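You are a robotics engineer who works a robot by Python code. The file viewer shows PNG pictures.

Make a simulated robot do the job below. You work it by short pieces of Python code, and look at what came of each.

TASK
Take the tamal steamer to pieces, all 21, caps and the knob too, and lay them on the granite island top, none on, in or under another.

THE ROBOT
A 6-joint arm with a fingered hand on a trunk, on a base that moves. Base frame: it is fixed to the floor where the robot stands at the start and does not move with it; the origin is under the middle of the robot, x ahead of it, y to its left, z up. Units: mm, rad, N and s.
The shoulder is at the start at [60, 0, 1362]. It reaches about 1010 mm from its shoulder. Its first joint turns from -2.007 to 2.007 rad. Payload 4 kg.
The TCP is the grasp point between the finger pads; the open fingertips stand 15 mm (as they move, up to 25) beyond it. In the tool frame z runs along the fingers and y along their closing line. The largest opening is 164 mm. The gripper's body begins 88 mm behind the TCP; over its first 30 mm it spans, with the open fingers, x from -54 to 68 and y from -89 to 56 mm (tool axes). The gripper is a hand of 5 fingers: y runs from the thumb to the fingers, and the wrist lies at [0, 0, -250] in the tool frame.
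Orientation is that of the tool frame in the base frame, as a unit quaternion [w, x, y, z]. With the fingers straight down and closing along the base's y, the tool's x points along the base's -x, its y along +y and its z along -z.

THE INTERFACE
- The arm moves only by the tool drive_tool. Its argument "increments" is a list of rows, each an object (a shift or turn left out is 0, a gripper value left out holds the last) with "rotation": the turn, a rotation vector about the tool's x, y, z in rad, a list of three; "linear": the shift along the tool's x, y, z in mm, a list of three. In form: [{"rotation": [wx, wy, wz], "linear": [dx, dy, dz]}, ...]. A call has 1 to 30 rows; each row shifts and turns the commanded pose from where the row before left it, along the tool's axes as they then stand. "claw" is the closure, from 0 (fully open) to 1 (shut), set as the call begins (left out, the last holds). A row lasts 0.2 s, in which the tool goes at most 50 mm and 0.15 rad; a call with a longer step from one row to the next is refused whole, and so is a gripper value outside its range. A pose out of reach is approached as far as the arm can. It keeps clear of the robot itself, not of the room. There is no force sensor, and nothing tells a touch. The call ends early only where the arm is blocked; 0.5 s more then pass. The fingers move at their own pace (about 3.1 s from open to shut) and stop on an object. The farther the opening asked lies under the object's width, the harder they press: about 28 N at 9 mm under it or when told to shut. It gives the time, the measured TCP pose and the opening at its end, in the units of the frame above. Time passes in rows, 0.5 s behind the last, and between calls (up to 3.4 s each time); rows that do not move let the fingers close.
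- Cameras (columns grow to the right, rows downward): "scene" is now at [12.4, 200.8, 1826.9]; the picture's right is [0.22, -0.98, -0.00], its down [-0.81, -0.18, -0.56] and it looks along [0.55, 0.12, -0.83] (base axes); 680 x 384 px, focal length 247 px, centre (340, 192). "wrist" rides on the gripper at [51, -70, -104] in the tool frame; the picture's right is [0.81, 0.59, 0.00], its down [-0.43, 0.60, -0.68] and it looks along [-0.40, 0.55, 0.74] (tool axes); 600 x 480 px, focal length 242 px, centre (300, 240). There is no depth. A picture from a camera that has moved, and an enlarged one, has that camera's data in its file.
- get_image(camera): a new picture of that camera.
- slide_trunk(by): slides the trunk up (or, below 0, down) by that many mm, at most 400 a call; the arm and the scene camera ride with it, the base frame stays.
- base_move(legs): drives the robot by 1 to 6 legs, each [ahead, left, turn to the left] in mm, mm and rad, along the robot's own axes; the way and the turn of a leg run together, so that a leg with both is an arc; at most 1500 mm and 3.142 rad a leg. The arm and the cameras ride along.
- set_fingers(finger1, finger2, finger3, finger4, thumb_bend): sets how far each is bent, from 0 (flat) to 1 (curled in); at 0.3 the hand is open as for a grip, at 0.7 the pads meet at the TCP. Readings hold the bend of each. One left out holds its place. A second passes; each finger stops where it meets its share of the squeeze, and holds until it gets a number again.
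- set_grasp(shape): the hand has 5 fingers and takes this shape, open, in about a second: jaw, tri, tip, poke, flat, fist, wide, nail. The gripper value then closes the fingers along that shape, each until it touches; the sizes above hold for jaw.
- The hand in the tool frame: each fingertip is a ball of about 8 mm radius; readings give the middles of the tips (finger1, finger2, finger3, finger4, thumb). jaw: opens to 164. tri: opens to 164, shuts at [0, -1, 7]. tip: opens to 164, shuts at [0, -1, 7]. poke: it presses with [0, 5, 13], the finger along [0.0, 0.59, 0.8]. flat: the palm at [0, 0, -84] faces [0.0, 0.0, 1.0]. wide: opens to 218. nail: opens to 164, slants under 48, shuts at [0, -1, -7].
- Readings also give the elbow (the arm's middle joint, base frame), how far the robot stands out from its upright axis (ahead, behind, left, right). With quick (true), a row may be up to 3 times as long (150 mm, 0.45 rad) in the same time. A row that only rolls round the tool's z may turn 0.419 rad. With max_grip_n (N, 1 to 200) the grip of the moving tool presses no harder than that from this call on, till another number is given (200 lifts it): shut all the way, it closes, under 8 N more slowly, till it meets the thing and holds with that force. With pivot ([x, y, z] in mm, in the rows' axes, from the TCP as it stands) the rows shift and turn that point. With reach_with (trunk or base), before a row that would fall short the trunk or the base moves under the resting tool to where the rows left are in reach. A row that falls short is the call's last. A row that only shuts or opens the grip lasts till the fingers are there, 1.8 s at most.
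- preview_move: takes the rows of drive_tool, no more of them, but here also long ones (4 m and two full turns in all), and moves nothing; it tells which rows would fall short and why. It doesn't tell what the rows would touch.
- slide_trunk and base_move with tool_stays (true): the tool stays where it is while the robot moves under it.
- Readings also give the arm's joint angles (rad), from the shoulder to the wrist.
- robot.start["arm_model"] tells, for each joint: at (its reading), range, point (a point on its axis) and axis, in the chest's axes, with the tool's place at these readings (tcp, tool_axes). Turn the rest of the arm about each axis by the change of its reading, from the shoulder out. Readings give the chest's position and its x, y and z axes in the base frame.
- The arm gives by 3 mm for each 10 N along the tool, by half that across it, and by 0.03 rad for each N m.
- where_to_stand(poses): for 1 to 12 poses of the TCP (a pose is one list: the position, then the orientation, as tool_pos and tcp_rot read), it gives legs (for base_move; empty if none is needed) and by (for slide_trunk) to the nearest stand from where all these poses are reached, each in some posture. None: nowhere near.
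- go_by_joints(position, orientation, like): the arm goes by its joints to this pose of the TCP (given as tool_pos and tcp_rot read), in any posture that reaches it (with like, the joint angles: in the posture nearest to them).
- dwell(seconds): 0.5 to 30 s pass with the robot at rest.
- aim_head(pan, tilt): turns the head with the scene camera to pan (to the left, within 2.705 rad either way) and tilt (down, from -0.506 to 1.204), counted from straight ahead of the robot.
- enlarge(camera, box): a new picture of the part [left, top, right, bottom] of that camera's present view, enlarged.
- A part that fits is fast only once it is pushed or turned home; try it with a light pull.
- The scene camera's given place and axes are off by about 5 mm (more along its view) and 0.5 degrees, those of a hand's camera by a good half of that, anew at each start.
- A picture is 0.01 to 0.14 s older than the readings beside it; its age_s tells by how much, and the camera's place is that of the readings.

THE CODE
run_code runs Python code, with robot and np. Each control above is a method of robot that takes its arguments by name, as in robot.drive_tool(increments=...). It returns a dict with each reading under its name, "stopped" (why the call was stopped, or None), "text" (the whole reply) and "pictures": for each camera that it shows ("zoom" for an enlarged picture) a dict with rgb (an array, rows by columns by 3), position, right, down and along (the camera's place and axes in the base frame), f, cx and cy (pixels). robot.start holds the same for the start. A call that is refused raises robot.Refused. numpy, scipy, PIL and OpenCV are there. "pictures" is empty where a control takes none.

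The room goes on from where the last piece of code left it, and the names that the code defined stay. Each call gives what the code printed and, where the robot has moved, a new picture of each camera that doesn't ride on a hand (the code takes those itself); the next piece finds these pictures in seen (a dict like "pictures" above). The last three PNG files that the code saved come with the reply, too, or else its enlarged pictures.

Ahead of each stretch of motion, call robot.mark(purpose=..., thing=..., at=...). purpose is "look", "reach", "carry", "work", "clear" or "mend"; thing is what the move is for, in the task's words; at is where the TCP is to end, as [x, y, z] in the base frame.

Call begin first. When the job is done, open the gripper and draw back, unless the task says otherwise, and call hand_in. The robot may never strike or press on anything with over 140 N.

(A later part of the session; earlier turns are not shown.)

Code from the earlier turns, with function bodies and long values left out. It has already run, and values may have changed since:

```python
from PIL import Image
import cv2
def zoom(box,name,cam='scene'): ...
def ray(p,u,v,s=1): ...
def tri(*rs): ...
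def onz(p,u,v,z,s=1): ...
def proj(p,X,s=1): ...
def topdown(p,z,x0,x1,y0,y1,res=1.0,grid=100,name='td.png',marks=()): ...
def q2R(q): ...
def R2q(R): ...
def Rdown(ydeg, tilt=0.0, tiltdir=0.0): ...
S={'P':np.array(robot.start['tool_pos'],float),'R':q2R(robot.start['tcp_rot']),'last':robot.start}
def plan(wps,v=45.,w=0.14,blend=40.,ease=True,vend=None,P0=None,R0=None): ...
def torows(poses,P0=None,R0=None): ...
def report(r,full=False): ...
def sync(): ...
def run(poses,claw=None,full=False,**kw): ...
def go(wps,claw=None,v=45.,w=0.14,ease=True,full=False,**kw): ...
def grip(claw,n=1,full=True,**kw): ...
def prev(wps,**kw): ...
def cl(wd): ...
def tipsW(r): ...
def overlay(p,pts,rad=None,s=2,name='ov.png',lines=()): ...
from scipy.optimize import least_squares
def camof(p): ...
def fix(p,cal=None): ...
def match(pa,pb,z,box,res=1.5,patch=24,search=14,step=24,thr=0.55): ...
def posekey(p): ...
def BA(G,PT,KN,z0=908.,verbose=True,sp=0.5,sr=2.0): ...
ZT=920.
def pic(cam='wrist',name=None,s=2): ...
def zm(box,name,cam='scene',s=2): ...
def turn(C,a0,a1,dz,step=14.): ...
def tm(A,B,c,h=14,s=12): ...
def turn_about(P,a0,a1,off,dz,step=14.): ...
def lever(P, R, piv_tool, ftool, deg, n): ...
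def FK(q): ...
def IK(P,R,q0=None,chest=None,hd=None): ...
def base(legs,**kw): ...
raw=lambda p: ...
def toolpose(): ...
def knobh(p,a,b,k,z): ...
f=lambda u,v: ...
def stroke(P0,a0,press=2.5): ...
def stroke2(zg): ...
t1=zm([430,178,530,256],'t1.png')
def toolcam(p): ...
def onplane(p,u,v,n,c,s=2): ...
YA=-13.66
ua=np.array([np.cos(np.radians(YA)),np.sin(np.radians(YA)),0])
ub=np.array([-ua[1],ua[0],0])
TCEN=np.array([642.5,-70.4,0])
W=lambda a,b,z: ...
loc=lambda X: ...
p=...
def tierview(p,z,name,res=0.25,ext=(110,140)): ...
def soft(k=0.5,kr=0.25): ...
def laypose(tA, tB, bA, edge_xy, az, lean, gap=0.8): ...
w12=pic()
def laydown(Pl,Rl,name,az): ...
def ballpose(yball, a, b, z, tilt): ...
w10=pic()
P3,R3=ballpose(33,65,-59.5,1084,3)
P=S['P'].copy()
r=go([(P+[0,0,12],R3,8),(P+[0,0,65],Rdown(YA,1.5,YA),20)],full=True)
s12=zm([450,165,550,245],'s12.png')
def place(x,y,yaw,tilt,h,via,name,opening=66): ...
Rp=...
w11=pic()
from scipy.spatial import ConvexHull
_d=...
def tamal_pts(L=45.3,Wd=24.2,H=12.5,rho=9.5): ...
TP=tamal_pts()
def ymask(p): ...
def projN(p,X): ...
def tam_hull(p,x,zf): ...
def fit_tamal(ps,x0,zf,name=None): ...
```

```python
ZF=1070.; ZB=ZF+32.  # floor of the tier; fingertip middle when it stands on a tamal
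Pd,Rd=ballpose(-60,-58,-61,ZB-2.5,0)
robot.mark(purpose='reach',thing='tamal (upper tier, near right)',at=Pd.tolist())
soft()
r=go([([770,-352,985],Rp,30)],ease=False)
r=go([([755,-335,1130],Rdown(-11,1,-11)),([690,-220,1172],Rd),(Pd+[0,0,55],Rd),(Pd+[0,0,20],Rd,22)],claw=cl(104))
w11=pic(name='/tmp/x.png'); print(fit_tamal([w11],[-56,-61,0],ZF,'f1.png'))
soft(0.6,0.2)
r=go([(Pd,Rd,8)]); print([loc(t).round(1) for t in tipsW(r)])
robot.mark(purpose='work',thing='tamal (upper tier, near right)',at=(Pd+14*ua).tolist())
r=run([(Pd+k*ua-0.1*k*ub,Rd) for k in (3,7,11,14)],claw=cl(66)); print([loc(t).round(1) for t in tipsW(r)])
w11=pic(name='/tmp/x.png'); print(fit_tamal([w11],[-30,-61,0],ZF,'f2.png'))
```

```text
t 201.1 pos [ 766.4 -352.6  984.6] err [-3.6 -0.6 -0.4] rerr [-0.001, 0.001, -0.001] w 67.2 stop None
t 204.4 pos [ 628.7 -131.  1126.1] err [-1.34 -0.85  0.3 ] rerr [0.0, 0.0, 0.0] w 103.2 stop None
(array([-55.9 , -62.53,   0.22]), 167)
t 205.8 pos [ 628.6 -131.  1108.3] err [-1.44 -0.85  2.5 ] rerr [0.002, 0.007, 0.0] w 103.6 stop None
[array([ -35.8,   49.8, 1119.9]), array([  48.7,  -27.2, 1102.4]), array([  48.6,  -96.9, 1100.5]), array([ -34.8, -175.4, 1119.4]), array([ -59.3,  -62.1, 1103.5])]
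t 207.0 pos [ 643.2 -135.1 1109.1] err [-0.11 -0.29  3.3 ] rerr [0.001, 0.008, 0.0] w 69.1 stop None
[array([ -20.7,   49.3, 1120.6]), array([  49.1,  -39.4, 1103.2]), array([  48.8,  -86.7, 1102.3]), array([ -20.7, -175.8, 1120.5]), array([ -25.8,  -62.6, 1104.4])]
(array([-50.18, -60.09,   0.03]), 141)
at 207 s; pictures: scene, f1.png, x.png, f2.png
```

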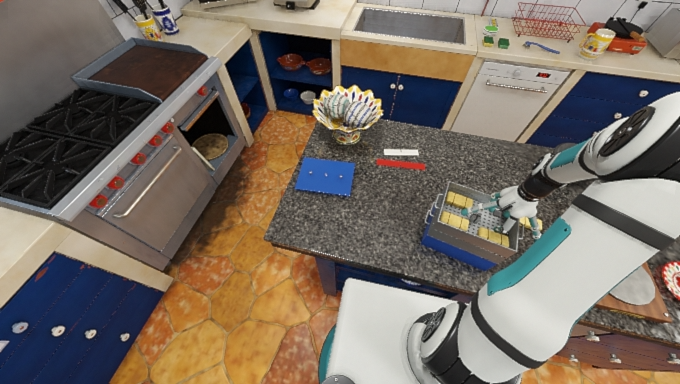

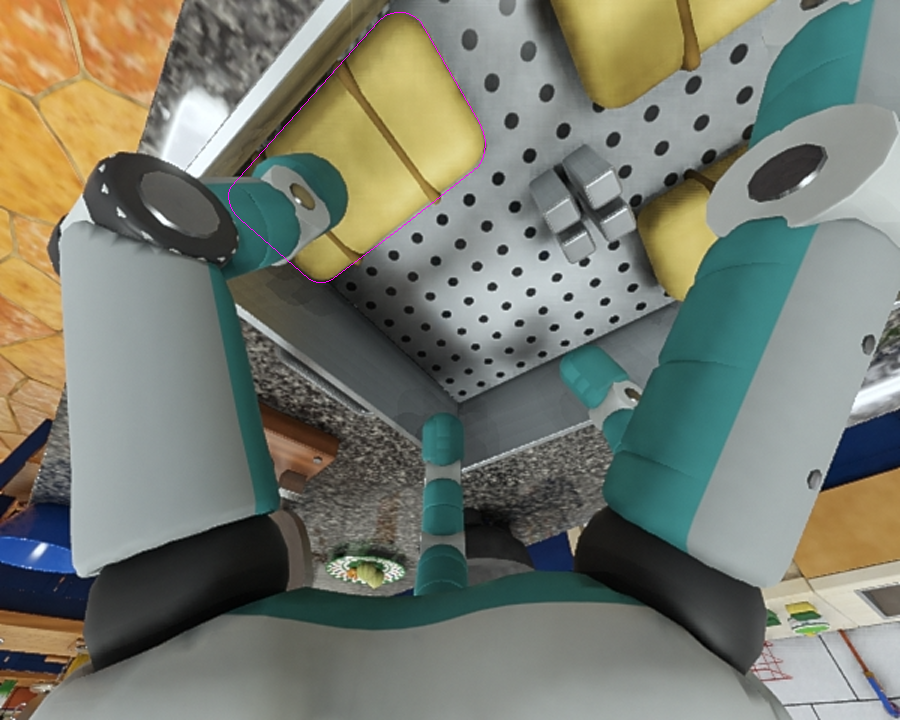

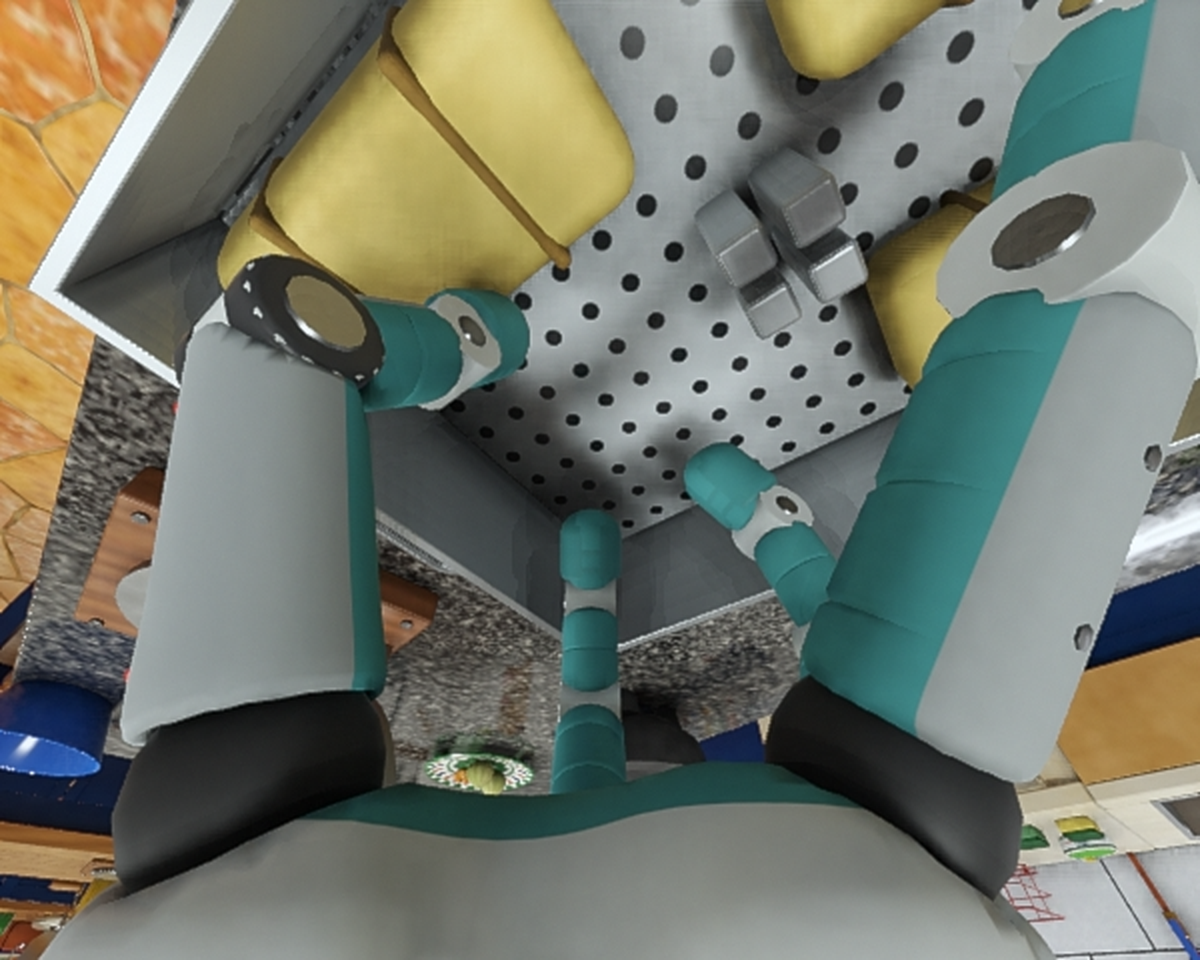

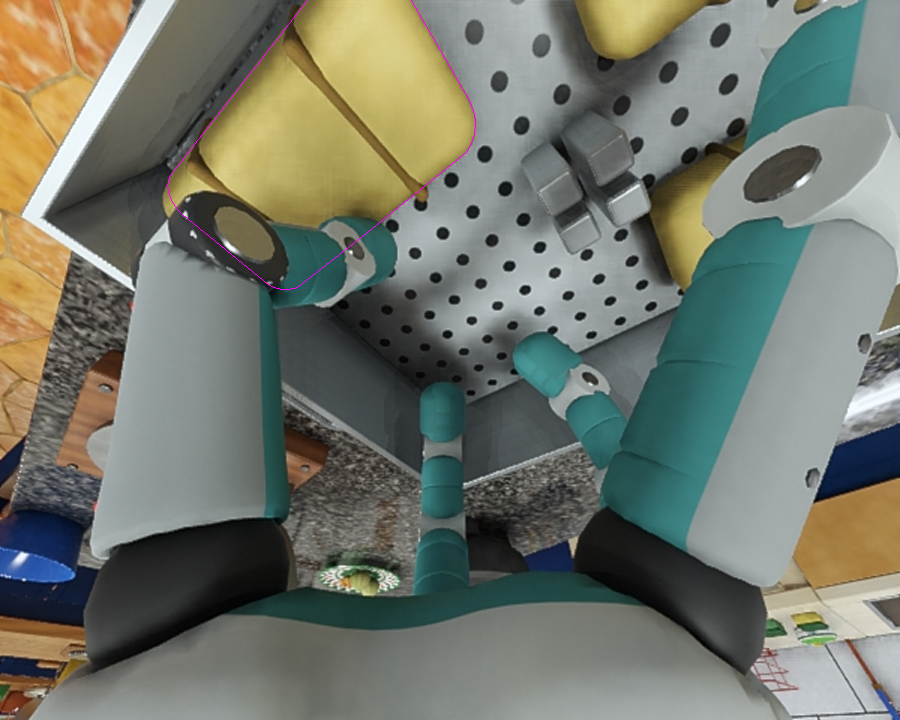

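```python
Pd,Rd=ballpose(-68,-78,-59.5,1100.5,-10)
print(loc(Pd),loc(Pd+Rd@np.array([40,55,6.3])),loc(Pd+Rd@np.array([-40,55,6.3])))
robot.mark(purpose='work',thing='tamal (upper tier, near right)',at=(Pd+10*ua).tolist())
r=go([(S['P']+[0,0,10],None,8),(Pd+[0,0,11],Rd,10)],claw=cl(120),w=0.06); print([loc(t).round(1) for t in tipsW(r)])
r=go([(Pd,Rd,7)]); print([loc(t).round(1) for t in tipsW(r)])
r=run([(Pd+k*ua,Rd) for k in (2,5,8,10)],claw=cl(84)); print([loc(t).round(1) for t in tipsW(r)])
w11=pic(name='/tmp/x.png'); print(fit_tamal([w11],[-30,-61,0],ZF,'f2.png'))
```

```text
[  -9.94  -59.5  1094.9 ] [  43.13  -19.5  1079.14] [  43.13  -99.5  1079.14]
t 208.9 pos [ 618.9 -125.4 1104.3] err [ 0.11  0.47 -1.6 ] rerr [0.005, 0.002, -0.001] w 119.7 stop None
[array([ -43.8,   54.2, 1122.4]), array([  43.3,  -18.9, 1087.4]), array([  42.6,  -99.3, 1088.1]), array([ -44. , -171. , 1121.3]), array([ -76. ,  -59. , 1109.4])]
t 210.1 pos [ 619.  -126.5 1095.6] err [ 0.21 -0.63  0.7 ] rerr [0.002, 0.002, -0.001] w 120.5 stop None
[array([ -43.5,   53.2, 1113.3]), array([  43.7,  -20. , 1078.6]), array([  43. , -100.4, 1079.5]), array([ -43.6, -172. , 1112.9]), array([ -77.8,  -60.5, 1101.4])]
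t 211.4 pos [ 627.3 -127.6 1097. ] err [-1.21  0.63  2.1 ] rerr [0.007, 0.016, -0.001] w 89.1 stop None
[array([ -35. ,   51. , 1111.9]), array([  34.8,  -31.6, 1083.7]), array([  36.3,  -86.6, 1083.7]), array([ -35. , -169.7, 1112.8]), array([ -58.9,  -59. , 1101.6])]
(array([-48.34, -58.42,  18.8 ]), 42)
at 211 s; pictures: scene, x.png, f2.png
```

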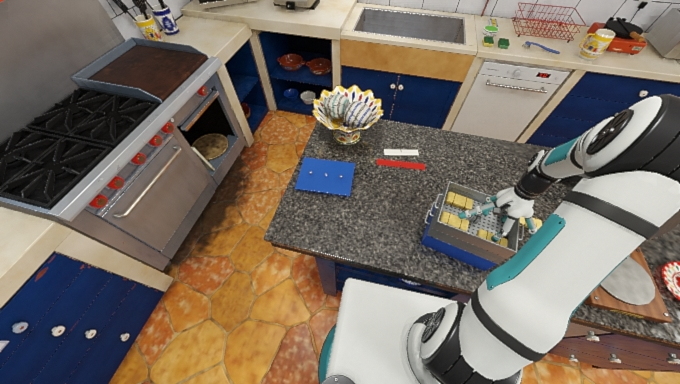

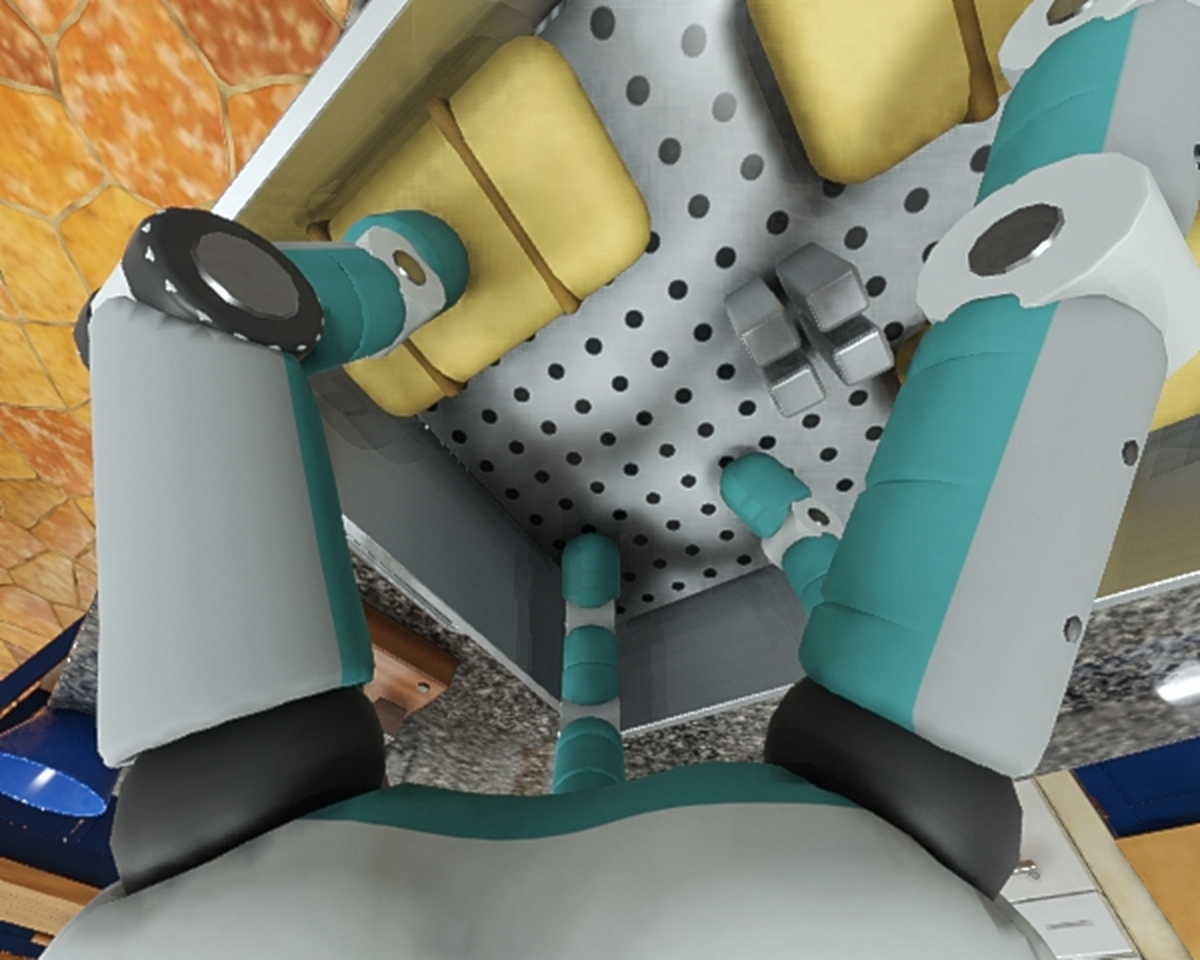

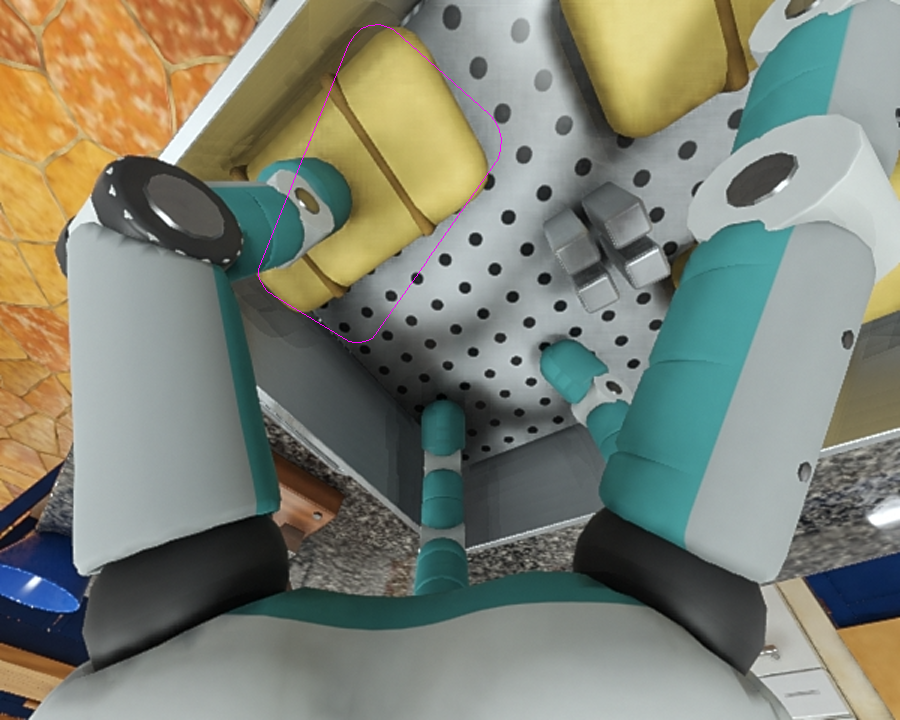

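```python
tierview(w11,1094,'tv1.png',res=0.3)
print(fit_tamal([w11],[-55,-61,0],ZF))
print([loc(onz(w11,*uv,1095,2)) for uv in [(441,108),(569,302),(451,385)]])
print(S['last']['fingertips'])
```

```text
(array([-57.49, -61.9 ,  -1.11]), 150)
[array([ -78.03,  -39.69, 1095.  ]), array([ -35.73,  -41.  , 1095.  ]), array([ -36.54,  -79.11, 1095.  ])]
[[110.2, -36.0, -7.9], [27.6, 37.9, 6.3], [-27.4, 39.4, 5.8], [-110.5, -36.1, -9.4], [0.1, -57.5, 6.5]]
at 211 s; pictures: tv1.png
```

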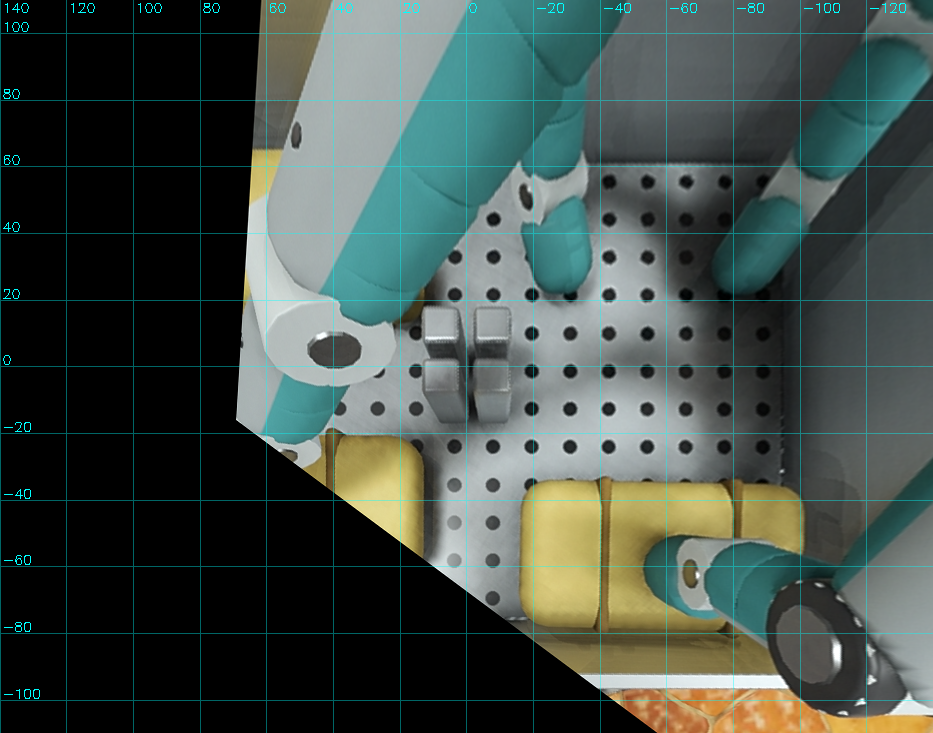

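```python
ZF=1070.
def wpic(): return fix(robot.get_image(camera='wrist')['pictures']['wrist'])
def tl(r): return [loc(t).round(1).tolist() for i,t in enumerate(tipsW(r)) if i in(1,2,4)]
Ph,Rh=ballpose(34.8,75.5,60,ZF+30,8)
print(loc(Ph),loc(Ph+Rh@np.array([0,-43,6.3])))
robot.mark(purpose='reach',thing='tamal (upper tier, far left)',at=Ph.tolist())
r=go([(S['P']+[0,0,12],None,10),(S['P']+[0,0,55],Rdown(YA,-5,YA),25),(Ph+[0,0,55],Rdown(YA,6,YA),35)])
r=go([(Ph+[0,0,20],Rh,20)],claw=cl(70)); print(tl(r))
w11=wpic(); print(fit_tamal([w11],[45,61,0],ZF,'f2.png'))
```

```text
[  40.16   60.   1101.4 ] [  -1.54   60.   1089.17]
t 213.7 pos [ 694.6  -22.4 1156.6] err [-1.1  -0.82  0.2 ] rerr [-0.003, 0.004, -0.003] w 83.8 stop None
t 214.9 pos [ 696.3  -21.1 1121.7] err [0.6  0.48 0.3 ] rerr [-0.003, 0.0, -0.005] w 69.2 stop None
[[76.7, 85.1, 1119.8], [76.3, 34.8, 1120.2], [-0.4, 61.0, 1108.2]]
(array([45.16, 61.17,  0.01]), 132)
at 215 s; pictures: scene, f2.png
```

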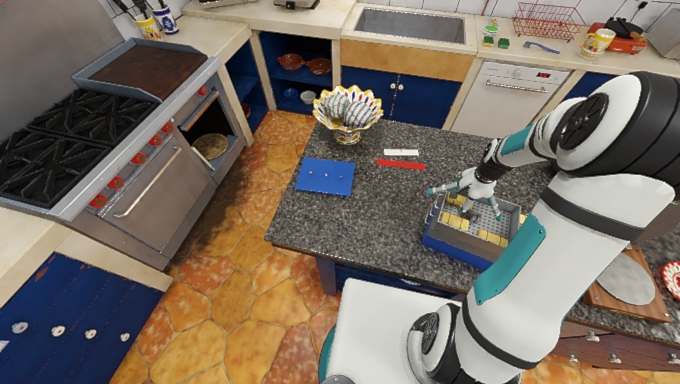

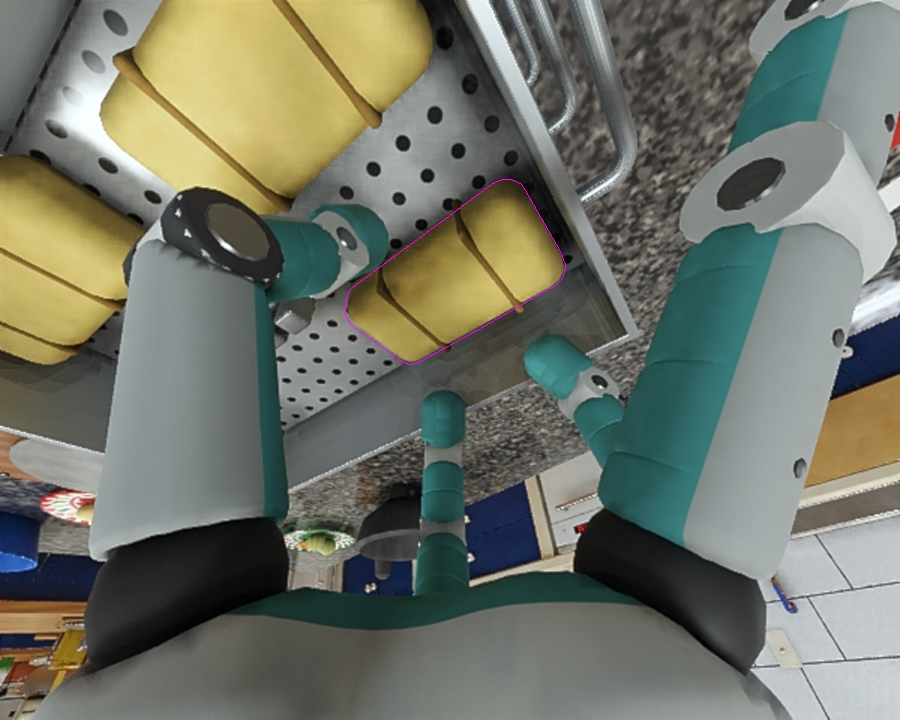

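```python
r=go([(Ph,Rh,8)]); print(tl(r))
robot.mark(purpose='work',thing='tamal (upper tier, far left)',at=(Ph-11*ua).tolist())
r=run([(Ph-k*ua,Rh) for k in (3,7,11)],claw=cl(52)); print(tl(r))
w11=wpic(); print(fit_tamal([w11],[32,61,0],ZF,'f2.png'))
```

```text
t 216.3 pos [ 694.6  -23.2 1107.1] err [-1.1  -1.62  5.7 ] rerr [-0.006, -0.022, -0.005] w 69.1 stop None
[[74.8, 83.3, 1107.0], [74.0, 33.6, 1106.4], [-1.2, 58.6, 1092.7]]
t 217.4 pos [ 688.3  -21.7 1104.4] err [ 3.29 -2.72  3.  ] rerr [-0.007, -0.013, -0.004] w 55.4 stop None
[[63.7, 79.3, 1102.5], [64.4, 36.5, 1103.0], [1.1, 58.0, 1093.7]]
(array([45.58, 62.26,  0.16]), 97)
at 217 s; pictures: scene, f2.png
```

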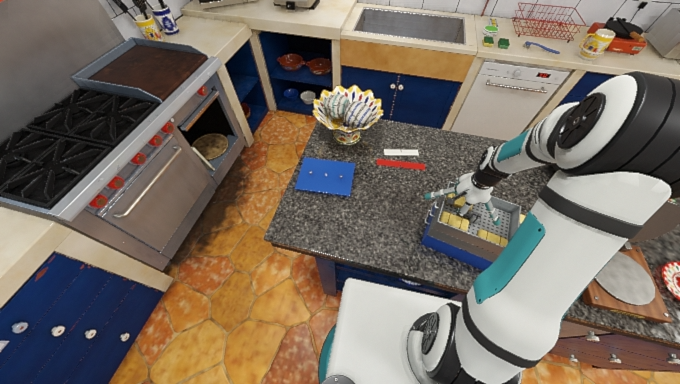

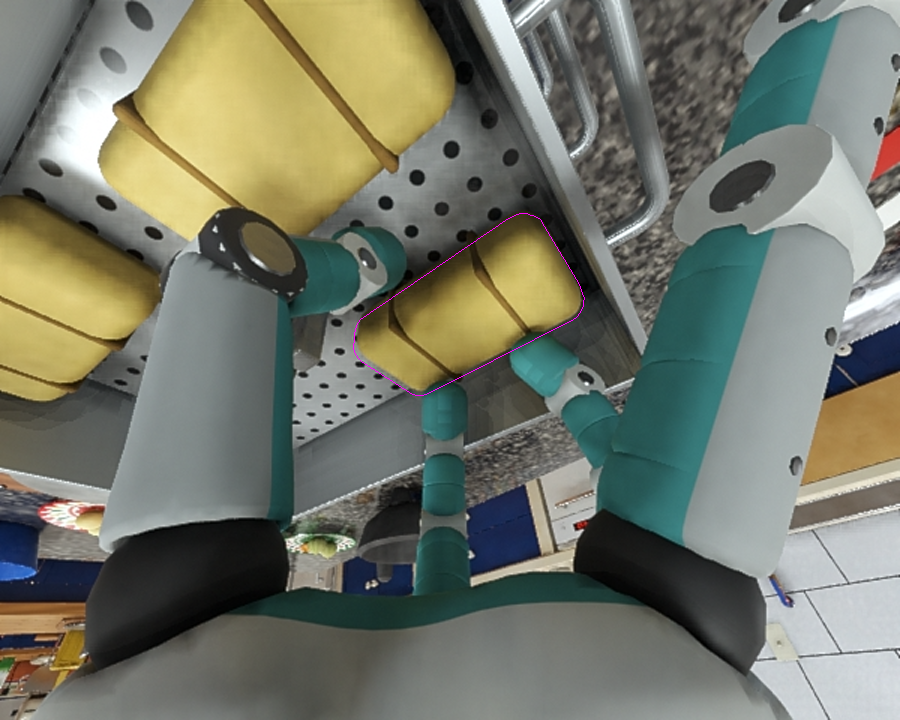

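```python
robot.mark(purpose='mend',thing='tamal (upper tier, far left)',at=(Ph).tolist())
Pa,Ra=ballpose(30,66,61,ZF+39,10)
Pb,Rb=ballpose(30,75,61,ZF+38,17)
Ph,Rh=ballpose(30,75,61,ZF+29,17)
print(loc(Ph+Rh@np.array([0,-37,6.3])))
r=go([(S['P']+[0,0,7],None,8),(Pa,Ra,10),(Pb,Rb,8),(Ph,Rh,5)],claw=cl(58),w=0.07); print(tl(r))
```

```text
[  10.93   61.   1079.41]
t 219.1 pos [ 698.7  -20.5 1098.7] err [-1.42  1.13  2.45] rerr [0.001, -0.007, -0.004] w 58.3 stop None
[[71.9, 83.3, 1100.7], [72.7, 39.9, 1101.5], [9.9, 61.7, 1080.8]]
at 219 s; pictures: scene
```

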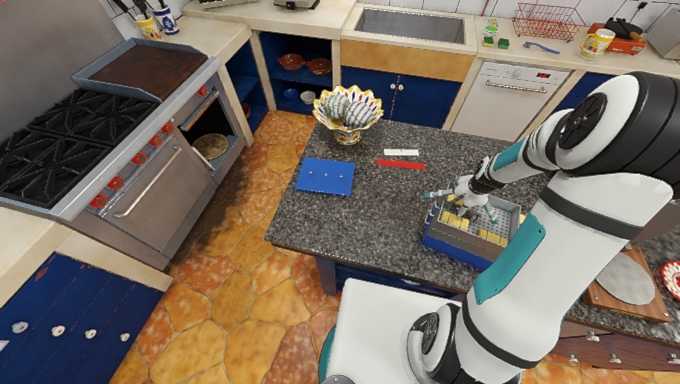

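```python
robot.mark(purpose='work',thing='tamal (upper tier, far left)',at=ballpose(30,57,61,ZF+29,3)[0].tolist())
r=run([ballpose(30,a,61,ZF+29.3,t) for a,t in [(71,17),(67,15),(63,11),(60,7),(57,3)]]); print(tl(r))
w11=wpic(); print(fit_tamal([w11],[32,61,0],ZF,'f2.png'))
```

```text
t 220.6 pos [ 685.2  -18.8 1105.5] err [ 2.34 -1.37  1.48] rerr [-0.004, -0.013, -0.004] w 56.8 stop None
[[60.0, 81.1, 1101.0], [59.6, 38.5, 1100.6], [-6.9, 60.2, 1095.9]]
(array([29.15, 60.13,  0.05]), 122)
at 221 s; pictures: scene, f2.png
```

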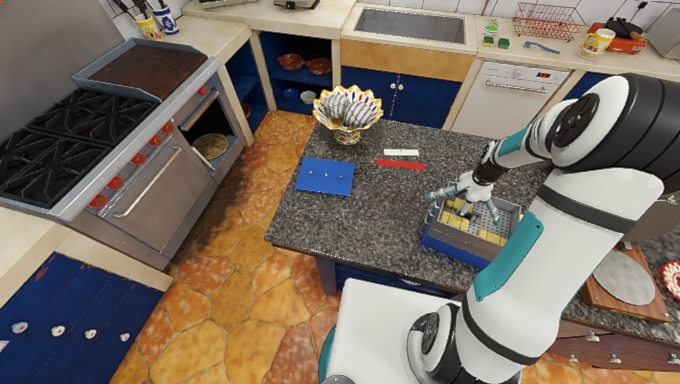

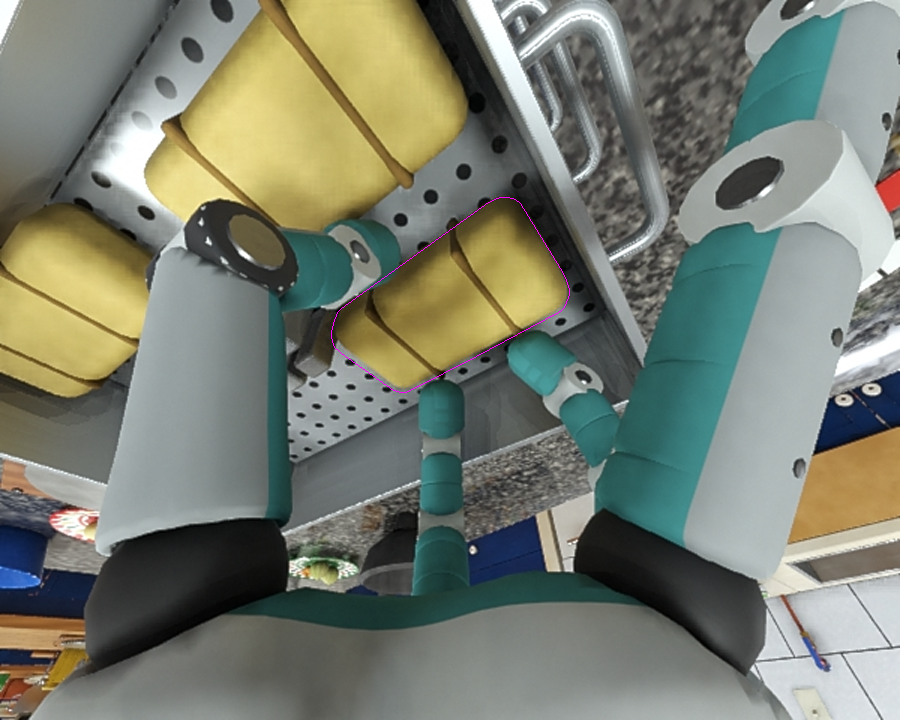

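```python
r=run([ballpose(32,a,60.5,z,t) for a,z,t in [(62,ZF+32,3),(65.5,ZF+30,3),(65.5,ZF+24,2.5),(65,ZF+18.5,2)]],claw=cl(63)); print(tl(r))
if max(t[2] for t in tl(r)[:2])<ZF+22.5:
    r=grip(1.0,n=1,max_grip_n=10,full=False); print(tl(r)); hgrip=r['tool_pos'][2]-ZF
    robot.mark(purpose='carry',thing='tamal (upper tier, far left)',at=[690,310,944])
    P=S['P'].copy()
    r=go([(P+[0,0,12],None,8),(P+[0,0,60],None,20)],full=True)
    w11=pic(s=1); print(hgrip,fit_tamal([w11],[-45,61,0],ZF))
```

```text
t 222.0 pos [ 689.4  -20.2 1093.6] err [ 0.74 -0.84 -0.08] rerr [0.0, 0.002, -0.003] w 63.3 stop None
[[66.1, 83.0, 1089.3], [65.2, 37.5, 1088.3], [-5.7, 60.1, 1086.4]]
t 223.1 pos [ 689.4  -20.3 1093.5] err [ 0.74 -0.94 -0.18] rerr [0.001, 0.001, -0.004] w 50.5 stop None
[[61.3, 78.6, 1087.5], [61.2, 40.4, 1088.4], [1.0, 59.7, 1086.2]]
t 224.8 pos [ 687.9  -21.3 1152.8] err [-0.76 -1.94 -0.88] rerr [0.001, 0.001, -0.004] w 50.1 stop None
 q [0.251, 0.407, 0.0, 1.974, 0.005, 0.724, -0.012] tips [[90.1, -30.0, 4.7], [17.8, 26.2, 6.2], [-17.4, 27.1, 6.5], [-89.2, -29.1, 4.7], [0.1, -32.4, 7.1]] bend [0.26, 0.58, 0.58, 0.27, 0.58] base [148.1, 99.8, -0.001] trunk [-890.0, 100.0]
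23.5 (array([-41.76,  64.27,  -0.05]), 132)
at 225 s; pictures: scene, wrist.png
```

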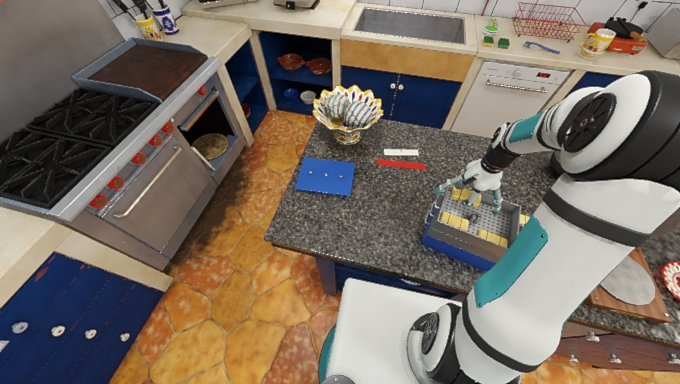

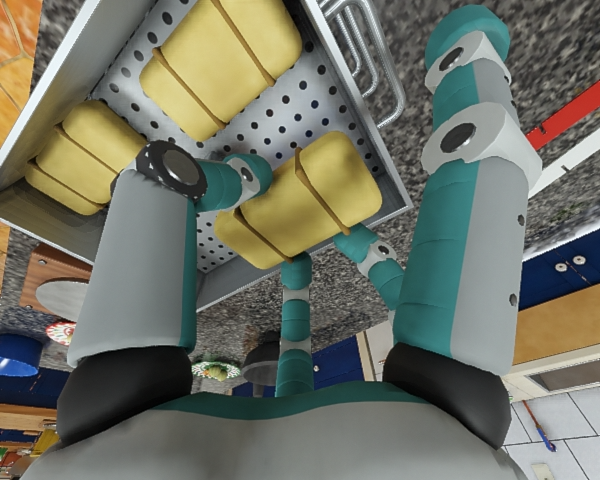

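```python
import inspect
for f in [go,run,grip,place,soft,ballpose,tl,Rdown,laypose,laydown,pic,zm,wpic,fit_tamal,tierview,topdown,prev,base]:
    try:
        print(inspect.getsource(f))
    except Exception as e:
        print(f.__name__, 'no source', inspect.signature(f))
print(S['P'], S['R'])
print({k:v for k,v in S['last'].items() if k not in ('pictures','text')})
```

```text
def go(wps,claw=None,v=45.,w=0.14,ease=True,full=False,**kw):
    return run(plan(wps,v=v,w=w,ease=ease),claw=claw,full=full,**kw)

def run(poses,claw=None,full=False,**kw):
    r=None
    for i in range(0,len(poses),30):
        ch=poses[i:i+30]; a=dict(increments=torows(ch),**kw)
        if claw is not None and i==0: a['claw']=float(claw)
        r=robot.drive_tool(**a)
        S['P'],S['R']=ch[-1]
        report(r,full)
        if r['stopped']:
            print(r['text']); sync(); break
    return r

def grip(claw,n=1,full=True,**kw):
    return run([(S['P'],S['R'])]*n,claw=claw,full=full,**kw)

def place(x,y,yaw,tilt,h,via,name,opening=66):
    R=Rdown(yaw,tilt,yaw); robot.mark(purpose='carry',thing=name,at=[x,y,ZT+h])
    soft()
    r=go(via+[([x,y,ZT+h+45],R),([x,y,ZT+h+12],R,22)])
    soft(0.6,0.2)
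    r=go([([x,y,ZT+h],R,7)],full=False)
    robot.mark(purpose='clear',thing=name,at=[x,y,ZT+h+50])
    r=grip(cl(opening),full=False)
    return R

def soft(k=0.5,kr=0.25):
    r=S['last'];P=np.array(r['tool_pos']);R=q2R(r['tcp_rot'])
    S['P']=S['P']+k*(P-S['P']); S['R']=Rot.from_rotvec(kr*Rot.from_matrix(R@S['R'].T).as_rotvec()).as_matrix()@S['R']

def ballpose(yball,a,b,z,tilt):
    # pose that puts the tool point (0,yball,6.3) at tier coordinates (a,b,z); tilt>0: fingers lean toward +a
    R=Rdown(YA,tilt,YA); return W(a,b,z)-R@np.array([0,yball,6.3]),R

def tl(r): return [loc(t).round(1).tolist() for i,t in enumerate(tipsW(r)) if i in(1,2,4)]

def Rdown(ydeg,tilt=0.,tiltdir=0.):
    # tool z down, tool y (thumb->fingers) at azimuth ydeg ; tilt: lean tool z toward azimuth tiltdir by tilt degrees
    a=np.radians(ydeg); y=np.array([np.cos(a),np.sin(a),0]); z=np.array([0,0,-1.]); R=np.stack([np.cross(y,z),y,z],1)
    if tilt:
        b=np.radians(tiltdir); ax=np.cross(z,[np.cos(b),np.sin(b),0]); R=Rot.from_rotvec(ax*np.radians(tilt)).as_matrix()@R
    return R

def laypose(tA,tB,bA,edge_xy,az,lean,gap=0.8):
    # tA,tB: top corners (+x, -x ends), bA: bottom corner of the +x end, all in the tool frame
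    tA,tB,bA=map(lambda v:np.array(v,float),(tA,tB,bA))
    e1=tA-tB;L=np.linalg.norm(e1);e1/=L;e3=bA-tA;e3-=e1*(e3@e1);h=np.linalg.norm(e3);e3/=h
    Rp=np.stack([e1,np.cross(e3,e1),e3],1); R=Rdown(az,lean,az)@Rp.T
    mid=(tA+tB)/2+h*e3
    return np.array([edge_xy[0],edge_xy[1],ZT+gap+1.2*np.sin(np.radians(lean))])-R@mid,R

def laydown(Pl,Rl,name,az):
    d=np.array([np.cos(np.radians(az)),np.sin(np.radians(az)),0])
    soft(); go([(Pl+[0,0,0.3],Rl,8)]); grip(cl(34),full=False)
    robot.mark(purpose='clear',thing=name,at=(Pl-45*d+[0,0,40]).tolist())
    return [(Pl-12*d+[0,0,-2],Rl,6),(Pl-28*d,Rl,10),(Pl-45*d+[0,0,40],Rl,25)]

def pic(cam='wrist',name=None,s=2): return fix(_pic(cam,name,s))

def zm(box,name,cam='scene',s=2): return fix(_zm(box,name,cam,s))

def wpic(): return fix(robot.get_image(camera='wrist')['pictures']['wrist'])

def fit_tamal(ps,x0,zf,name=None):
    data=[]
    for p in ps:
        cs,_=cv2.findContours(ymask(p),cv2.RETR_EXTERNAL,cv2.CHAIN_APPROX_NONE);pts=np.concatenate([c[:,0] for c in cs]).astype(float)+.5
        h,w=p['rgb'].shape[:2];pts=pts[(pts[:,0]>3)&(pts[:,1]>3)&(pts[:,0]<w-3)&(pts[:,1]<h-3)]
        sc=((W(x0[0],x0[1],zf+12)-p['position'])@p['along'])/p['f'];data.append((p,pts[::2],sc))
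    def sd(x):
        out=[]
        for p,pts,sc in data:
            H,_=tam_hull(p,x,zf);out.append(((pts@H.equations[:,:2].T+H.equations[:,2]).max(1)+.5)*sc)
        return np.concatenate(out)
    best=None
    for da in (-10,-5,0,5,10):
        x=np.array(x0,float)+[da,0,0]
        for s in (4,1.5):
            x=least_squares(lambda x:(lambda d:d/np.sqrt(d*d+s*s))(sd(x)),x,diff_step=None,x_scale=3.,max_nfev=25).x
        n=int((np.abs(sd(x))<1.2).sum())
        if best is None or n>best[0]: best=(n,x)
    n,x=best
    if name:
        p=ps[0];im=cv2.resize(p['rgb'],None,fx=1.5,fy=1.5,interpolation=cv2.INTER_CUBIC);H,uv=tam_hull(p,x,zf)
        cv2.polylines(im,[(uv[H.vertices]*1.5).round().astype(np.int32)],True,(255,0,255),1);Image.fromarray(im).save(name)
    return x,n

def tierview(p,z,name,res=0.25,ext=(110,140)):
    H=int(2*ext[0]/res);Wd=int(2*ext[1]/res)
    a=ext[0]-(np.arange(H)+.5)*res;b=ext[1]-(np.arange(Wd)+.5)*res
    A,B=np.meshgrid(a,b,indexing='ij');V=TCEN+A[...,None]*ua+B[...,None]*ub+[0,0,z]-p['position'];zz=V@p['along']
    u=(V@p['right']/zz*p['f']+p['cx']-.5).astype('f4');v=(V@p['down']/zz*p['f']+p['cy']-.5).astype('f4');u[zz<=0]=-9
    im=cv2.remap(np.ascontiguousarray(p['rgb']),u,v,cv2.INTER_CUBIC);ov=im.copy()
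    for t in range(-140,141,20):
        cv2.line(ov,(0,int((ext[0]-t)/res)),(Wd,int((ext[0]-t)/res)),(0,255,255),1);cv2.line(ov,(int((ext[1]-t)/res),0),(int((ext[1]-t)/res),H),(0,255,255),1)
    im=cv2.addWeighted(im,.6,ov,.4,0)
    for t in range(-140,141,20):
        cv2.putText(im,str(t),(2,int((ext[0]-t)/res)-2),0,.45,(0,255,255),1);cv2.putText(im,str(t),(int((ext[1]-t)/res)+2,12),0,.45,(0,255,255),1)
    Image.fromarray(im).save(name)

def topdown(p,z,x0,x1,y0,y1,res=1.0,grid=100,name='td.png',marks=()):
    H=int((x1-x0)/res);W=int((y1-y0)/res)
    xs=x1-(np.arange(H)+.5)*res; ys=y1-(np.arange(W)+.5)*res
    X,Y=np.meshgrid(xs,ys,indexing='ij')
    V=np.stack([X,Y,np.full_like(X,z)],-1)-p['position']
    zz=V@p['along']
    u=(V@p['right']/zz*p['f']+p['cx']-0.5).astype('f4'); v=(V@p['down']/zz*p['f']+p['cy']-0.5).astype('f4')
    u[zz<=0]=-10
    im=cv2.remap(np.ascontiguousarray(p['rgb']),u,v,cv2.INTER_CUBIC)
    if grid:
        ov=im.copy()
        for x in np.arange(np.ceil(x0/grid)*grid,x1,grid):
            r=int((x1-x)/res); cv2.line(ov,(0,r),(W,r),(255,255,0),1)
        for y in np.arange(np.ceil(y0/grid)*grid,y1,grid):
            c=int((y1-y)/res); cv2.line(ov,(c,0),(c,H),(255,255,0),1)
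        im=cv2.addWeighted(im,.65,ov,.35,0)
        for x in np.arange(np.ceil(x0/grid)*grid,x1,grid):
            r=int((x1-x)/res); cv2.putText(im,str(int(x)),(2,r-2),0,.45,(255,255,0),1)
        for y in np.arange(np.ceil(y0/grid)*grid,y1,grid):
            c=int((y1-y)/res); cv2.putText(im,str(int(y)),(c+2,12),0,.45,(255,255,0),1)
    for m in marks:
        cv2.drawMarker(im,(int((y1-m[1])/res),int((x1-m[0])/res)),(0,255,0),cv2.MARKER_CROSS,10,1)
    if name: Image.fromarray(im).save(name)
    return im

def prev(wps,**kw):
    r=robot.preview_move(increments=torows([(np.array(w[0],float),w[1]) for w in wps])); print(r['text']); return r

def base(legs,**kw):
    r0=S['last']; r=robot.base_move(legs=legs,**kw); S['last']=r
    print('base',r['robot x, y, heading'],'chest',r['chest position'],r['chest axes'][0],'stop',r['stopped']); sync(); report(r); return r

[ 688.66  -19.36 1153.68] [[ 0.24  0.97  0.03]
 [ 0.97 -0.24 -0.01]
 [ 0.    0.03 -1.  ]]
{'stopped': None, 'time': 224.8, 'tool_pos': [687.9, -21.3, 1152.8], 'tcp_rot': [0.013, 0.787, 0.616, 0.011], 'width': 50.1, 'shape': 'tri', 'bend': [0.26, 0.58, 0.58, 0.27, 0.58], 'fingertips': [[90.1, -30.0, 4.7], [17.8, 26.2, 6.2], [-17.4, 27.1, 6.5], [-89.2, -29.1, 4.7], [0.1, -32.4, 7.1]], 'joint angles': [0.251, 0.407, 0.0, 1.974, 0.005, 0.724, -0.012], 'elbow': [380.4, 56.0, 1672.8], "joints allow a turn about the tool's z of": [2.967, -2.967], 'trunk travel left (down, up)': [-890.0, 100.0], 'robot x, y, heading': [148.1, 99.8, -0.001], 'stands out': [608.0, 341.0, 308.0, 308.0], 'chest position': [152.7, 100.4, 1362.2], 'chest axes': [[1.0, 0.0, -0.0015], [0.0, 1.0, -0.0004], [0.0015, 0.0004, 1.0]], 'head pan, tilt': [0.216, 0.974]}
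at 225 s; pictures: none, as the robot has not moved
```

```python
p=pic('scene','s.png',2); w=pic('wrist','w.png',1.5)
td=topdown(p,ZT,400,1300,-650,700,res=1.2,grid=100,name='td.png')
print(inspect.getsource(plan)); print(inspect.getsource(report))
```

```text
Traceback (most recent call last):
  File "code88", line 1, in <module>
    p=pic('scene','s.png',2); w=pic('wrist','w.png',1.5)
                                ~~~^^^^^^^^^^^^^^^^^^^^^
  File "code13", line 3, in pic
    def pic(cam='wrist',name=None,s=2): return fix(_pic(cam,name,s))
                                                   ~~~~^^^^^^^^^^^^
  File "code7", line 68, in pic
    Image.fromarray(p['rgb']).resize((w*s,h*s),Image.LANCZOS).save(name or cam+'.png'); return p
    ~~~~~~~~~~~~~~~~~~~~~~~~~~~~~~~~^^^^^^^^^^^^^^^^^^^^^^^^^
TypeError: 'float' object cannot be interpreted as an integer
at 225 s; pictures: s.png
```

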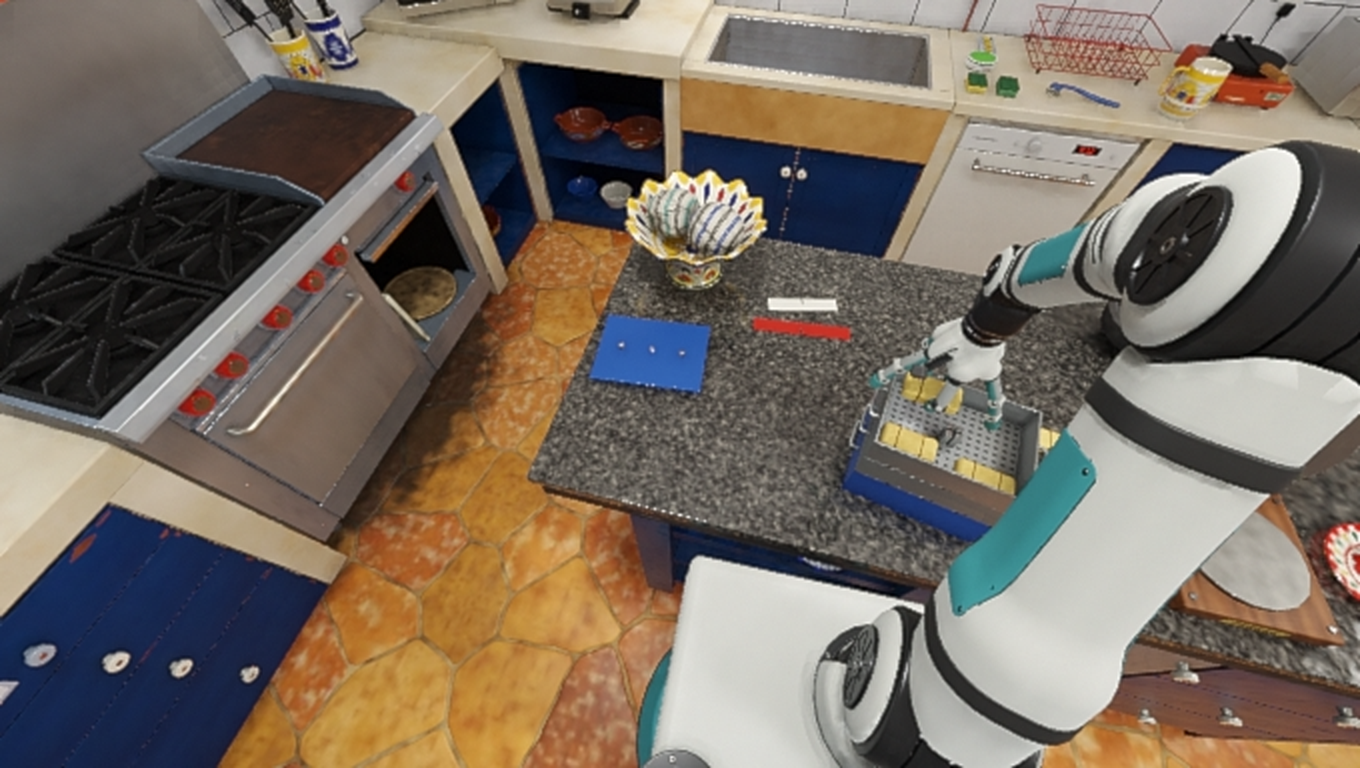

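```python
w=pic('wrist','w.png',2)
td=topdown(p,ZT,400,1300,-650,700,res=1.2,grid=100,name='td.png')
```

```text
at 225 s; pictures: w.png, td.png
```

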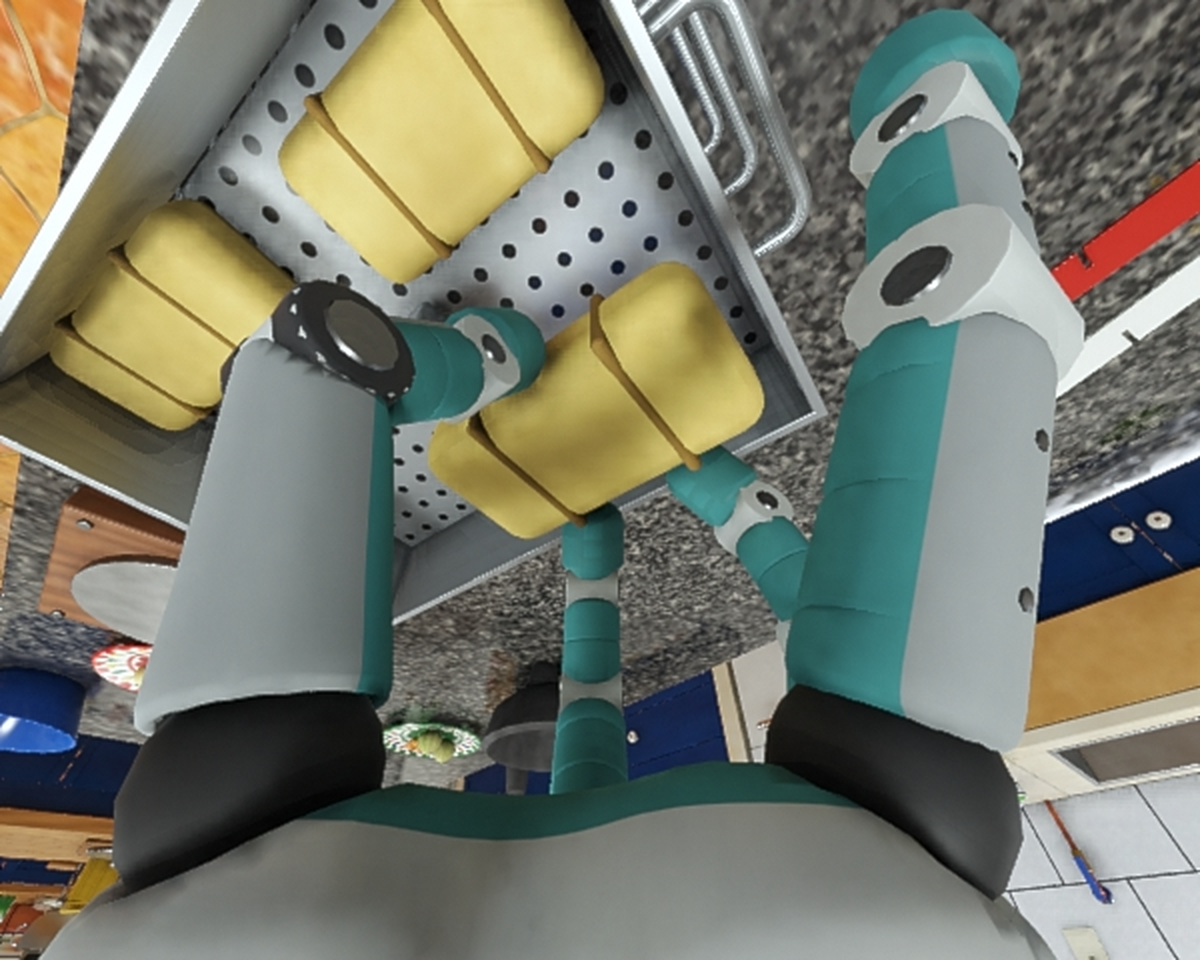

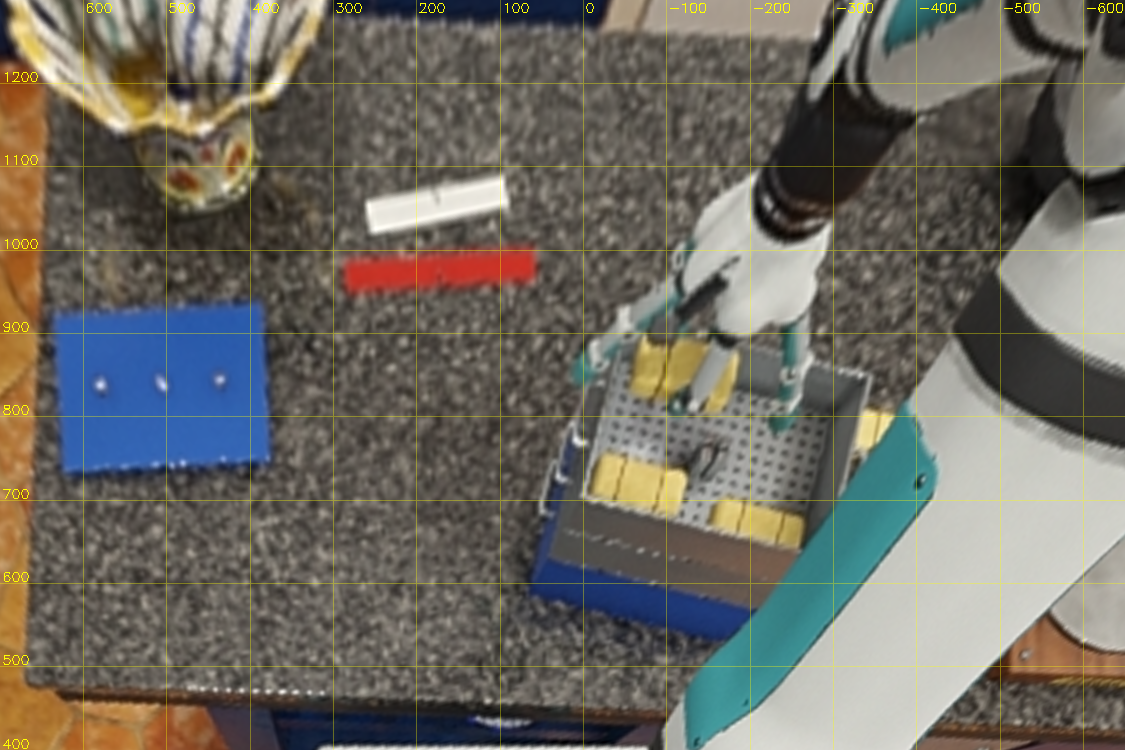

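```python
Rv=Rdown(-8,2,-8)
R=place(690,310,-3,2,23,[([690,60,1163],Rdown(YA,2,YA),40),([690,215,1140],Rv)],'tamal (upper tier, far left)')
print(tipsW(S['last'])); w=pic('wrist','w.png',2)
```

```text
t 228.4 pos [689.6 310.1 956.3] err [-0.4  0.1  1.3] rerr [-0.002, -0.002, -0.001] w 50.1 stop None
t 229.5 pos [691.2 310.3 944.5] err [1.2 0.3 1.5] rerr [0.001, -0.002, -0.001] w 49.8 stop None
t 231.2 pos [690.8 311.  942.2] err [ 0.8  1.  -0.8] rerr [0.001, -0.002, -0.001] w 65.9 stop None
[array([660.26, 425.7 , 951.27]), array([726.21, 333.64, 936.27]), array([722.78, 285.65, 937.4 ]), array([648.89, 203.49, 949.07]), array([649.84, 313.21, 933.79])]
at 231 s; pictures: scene, w.png
```

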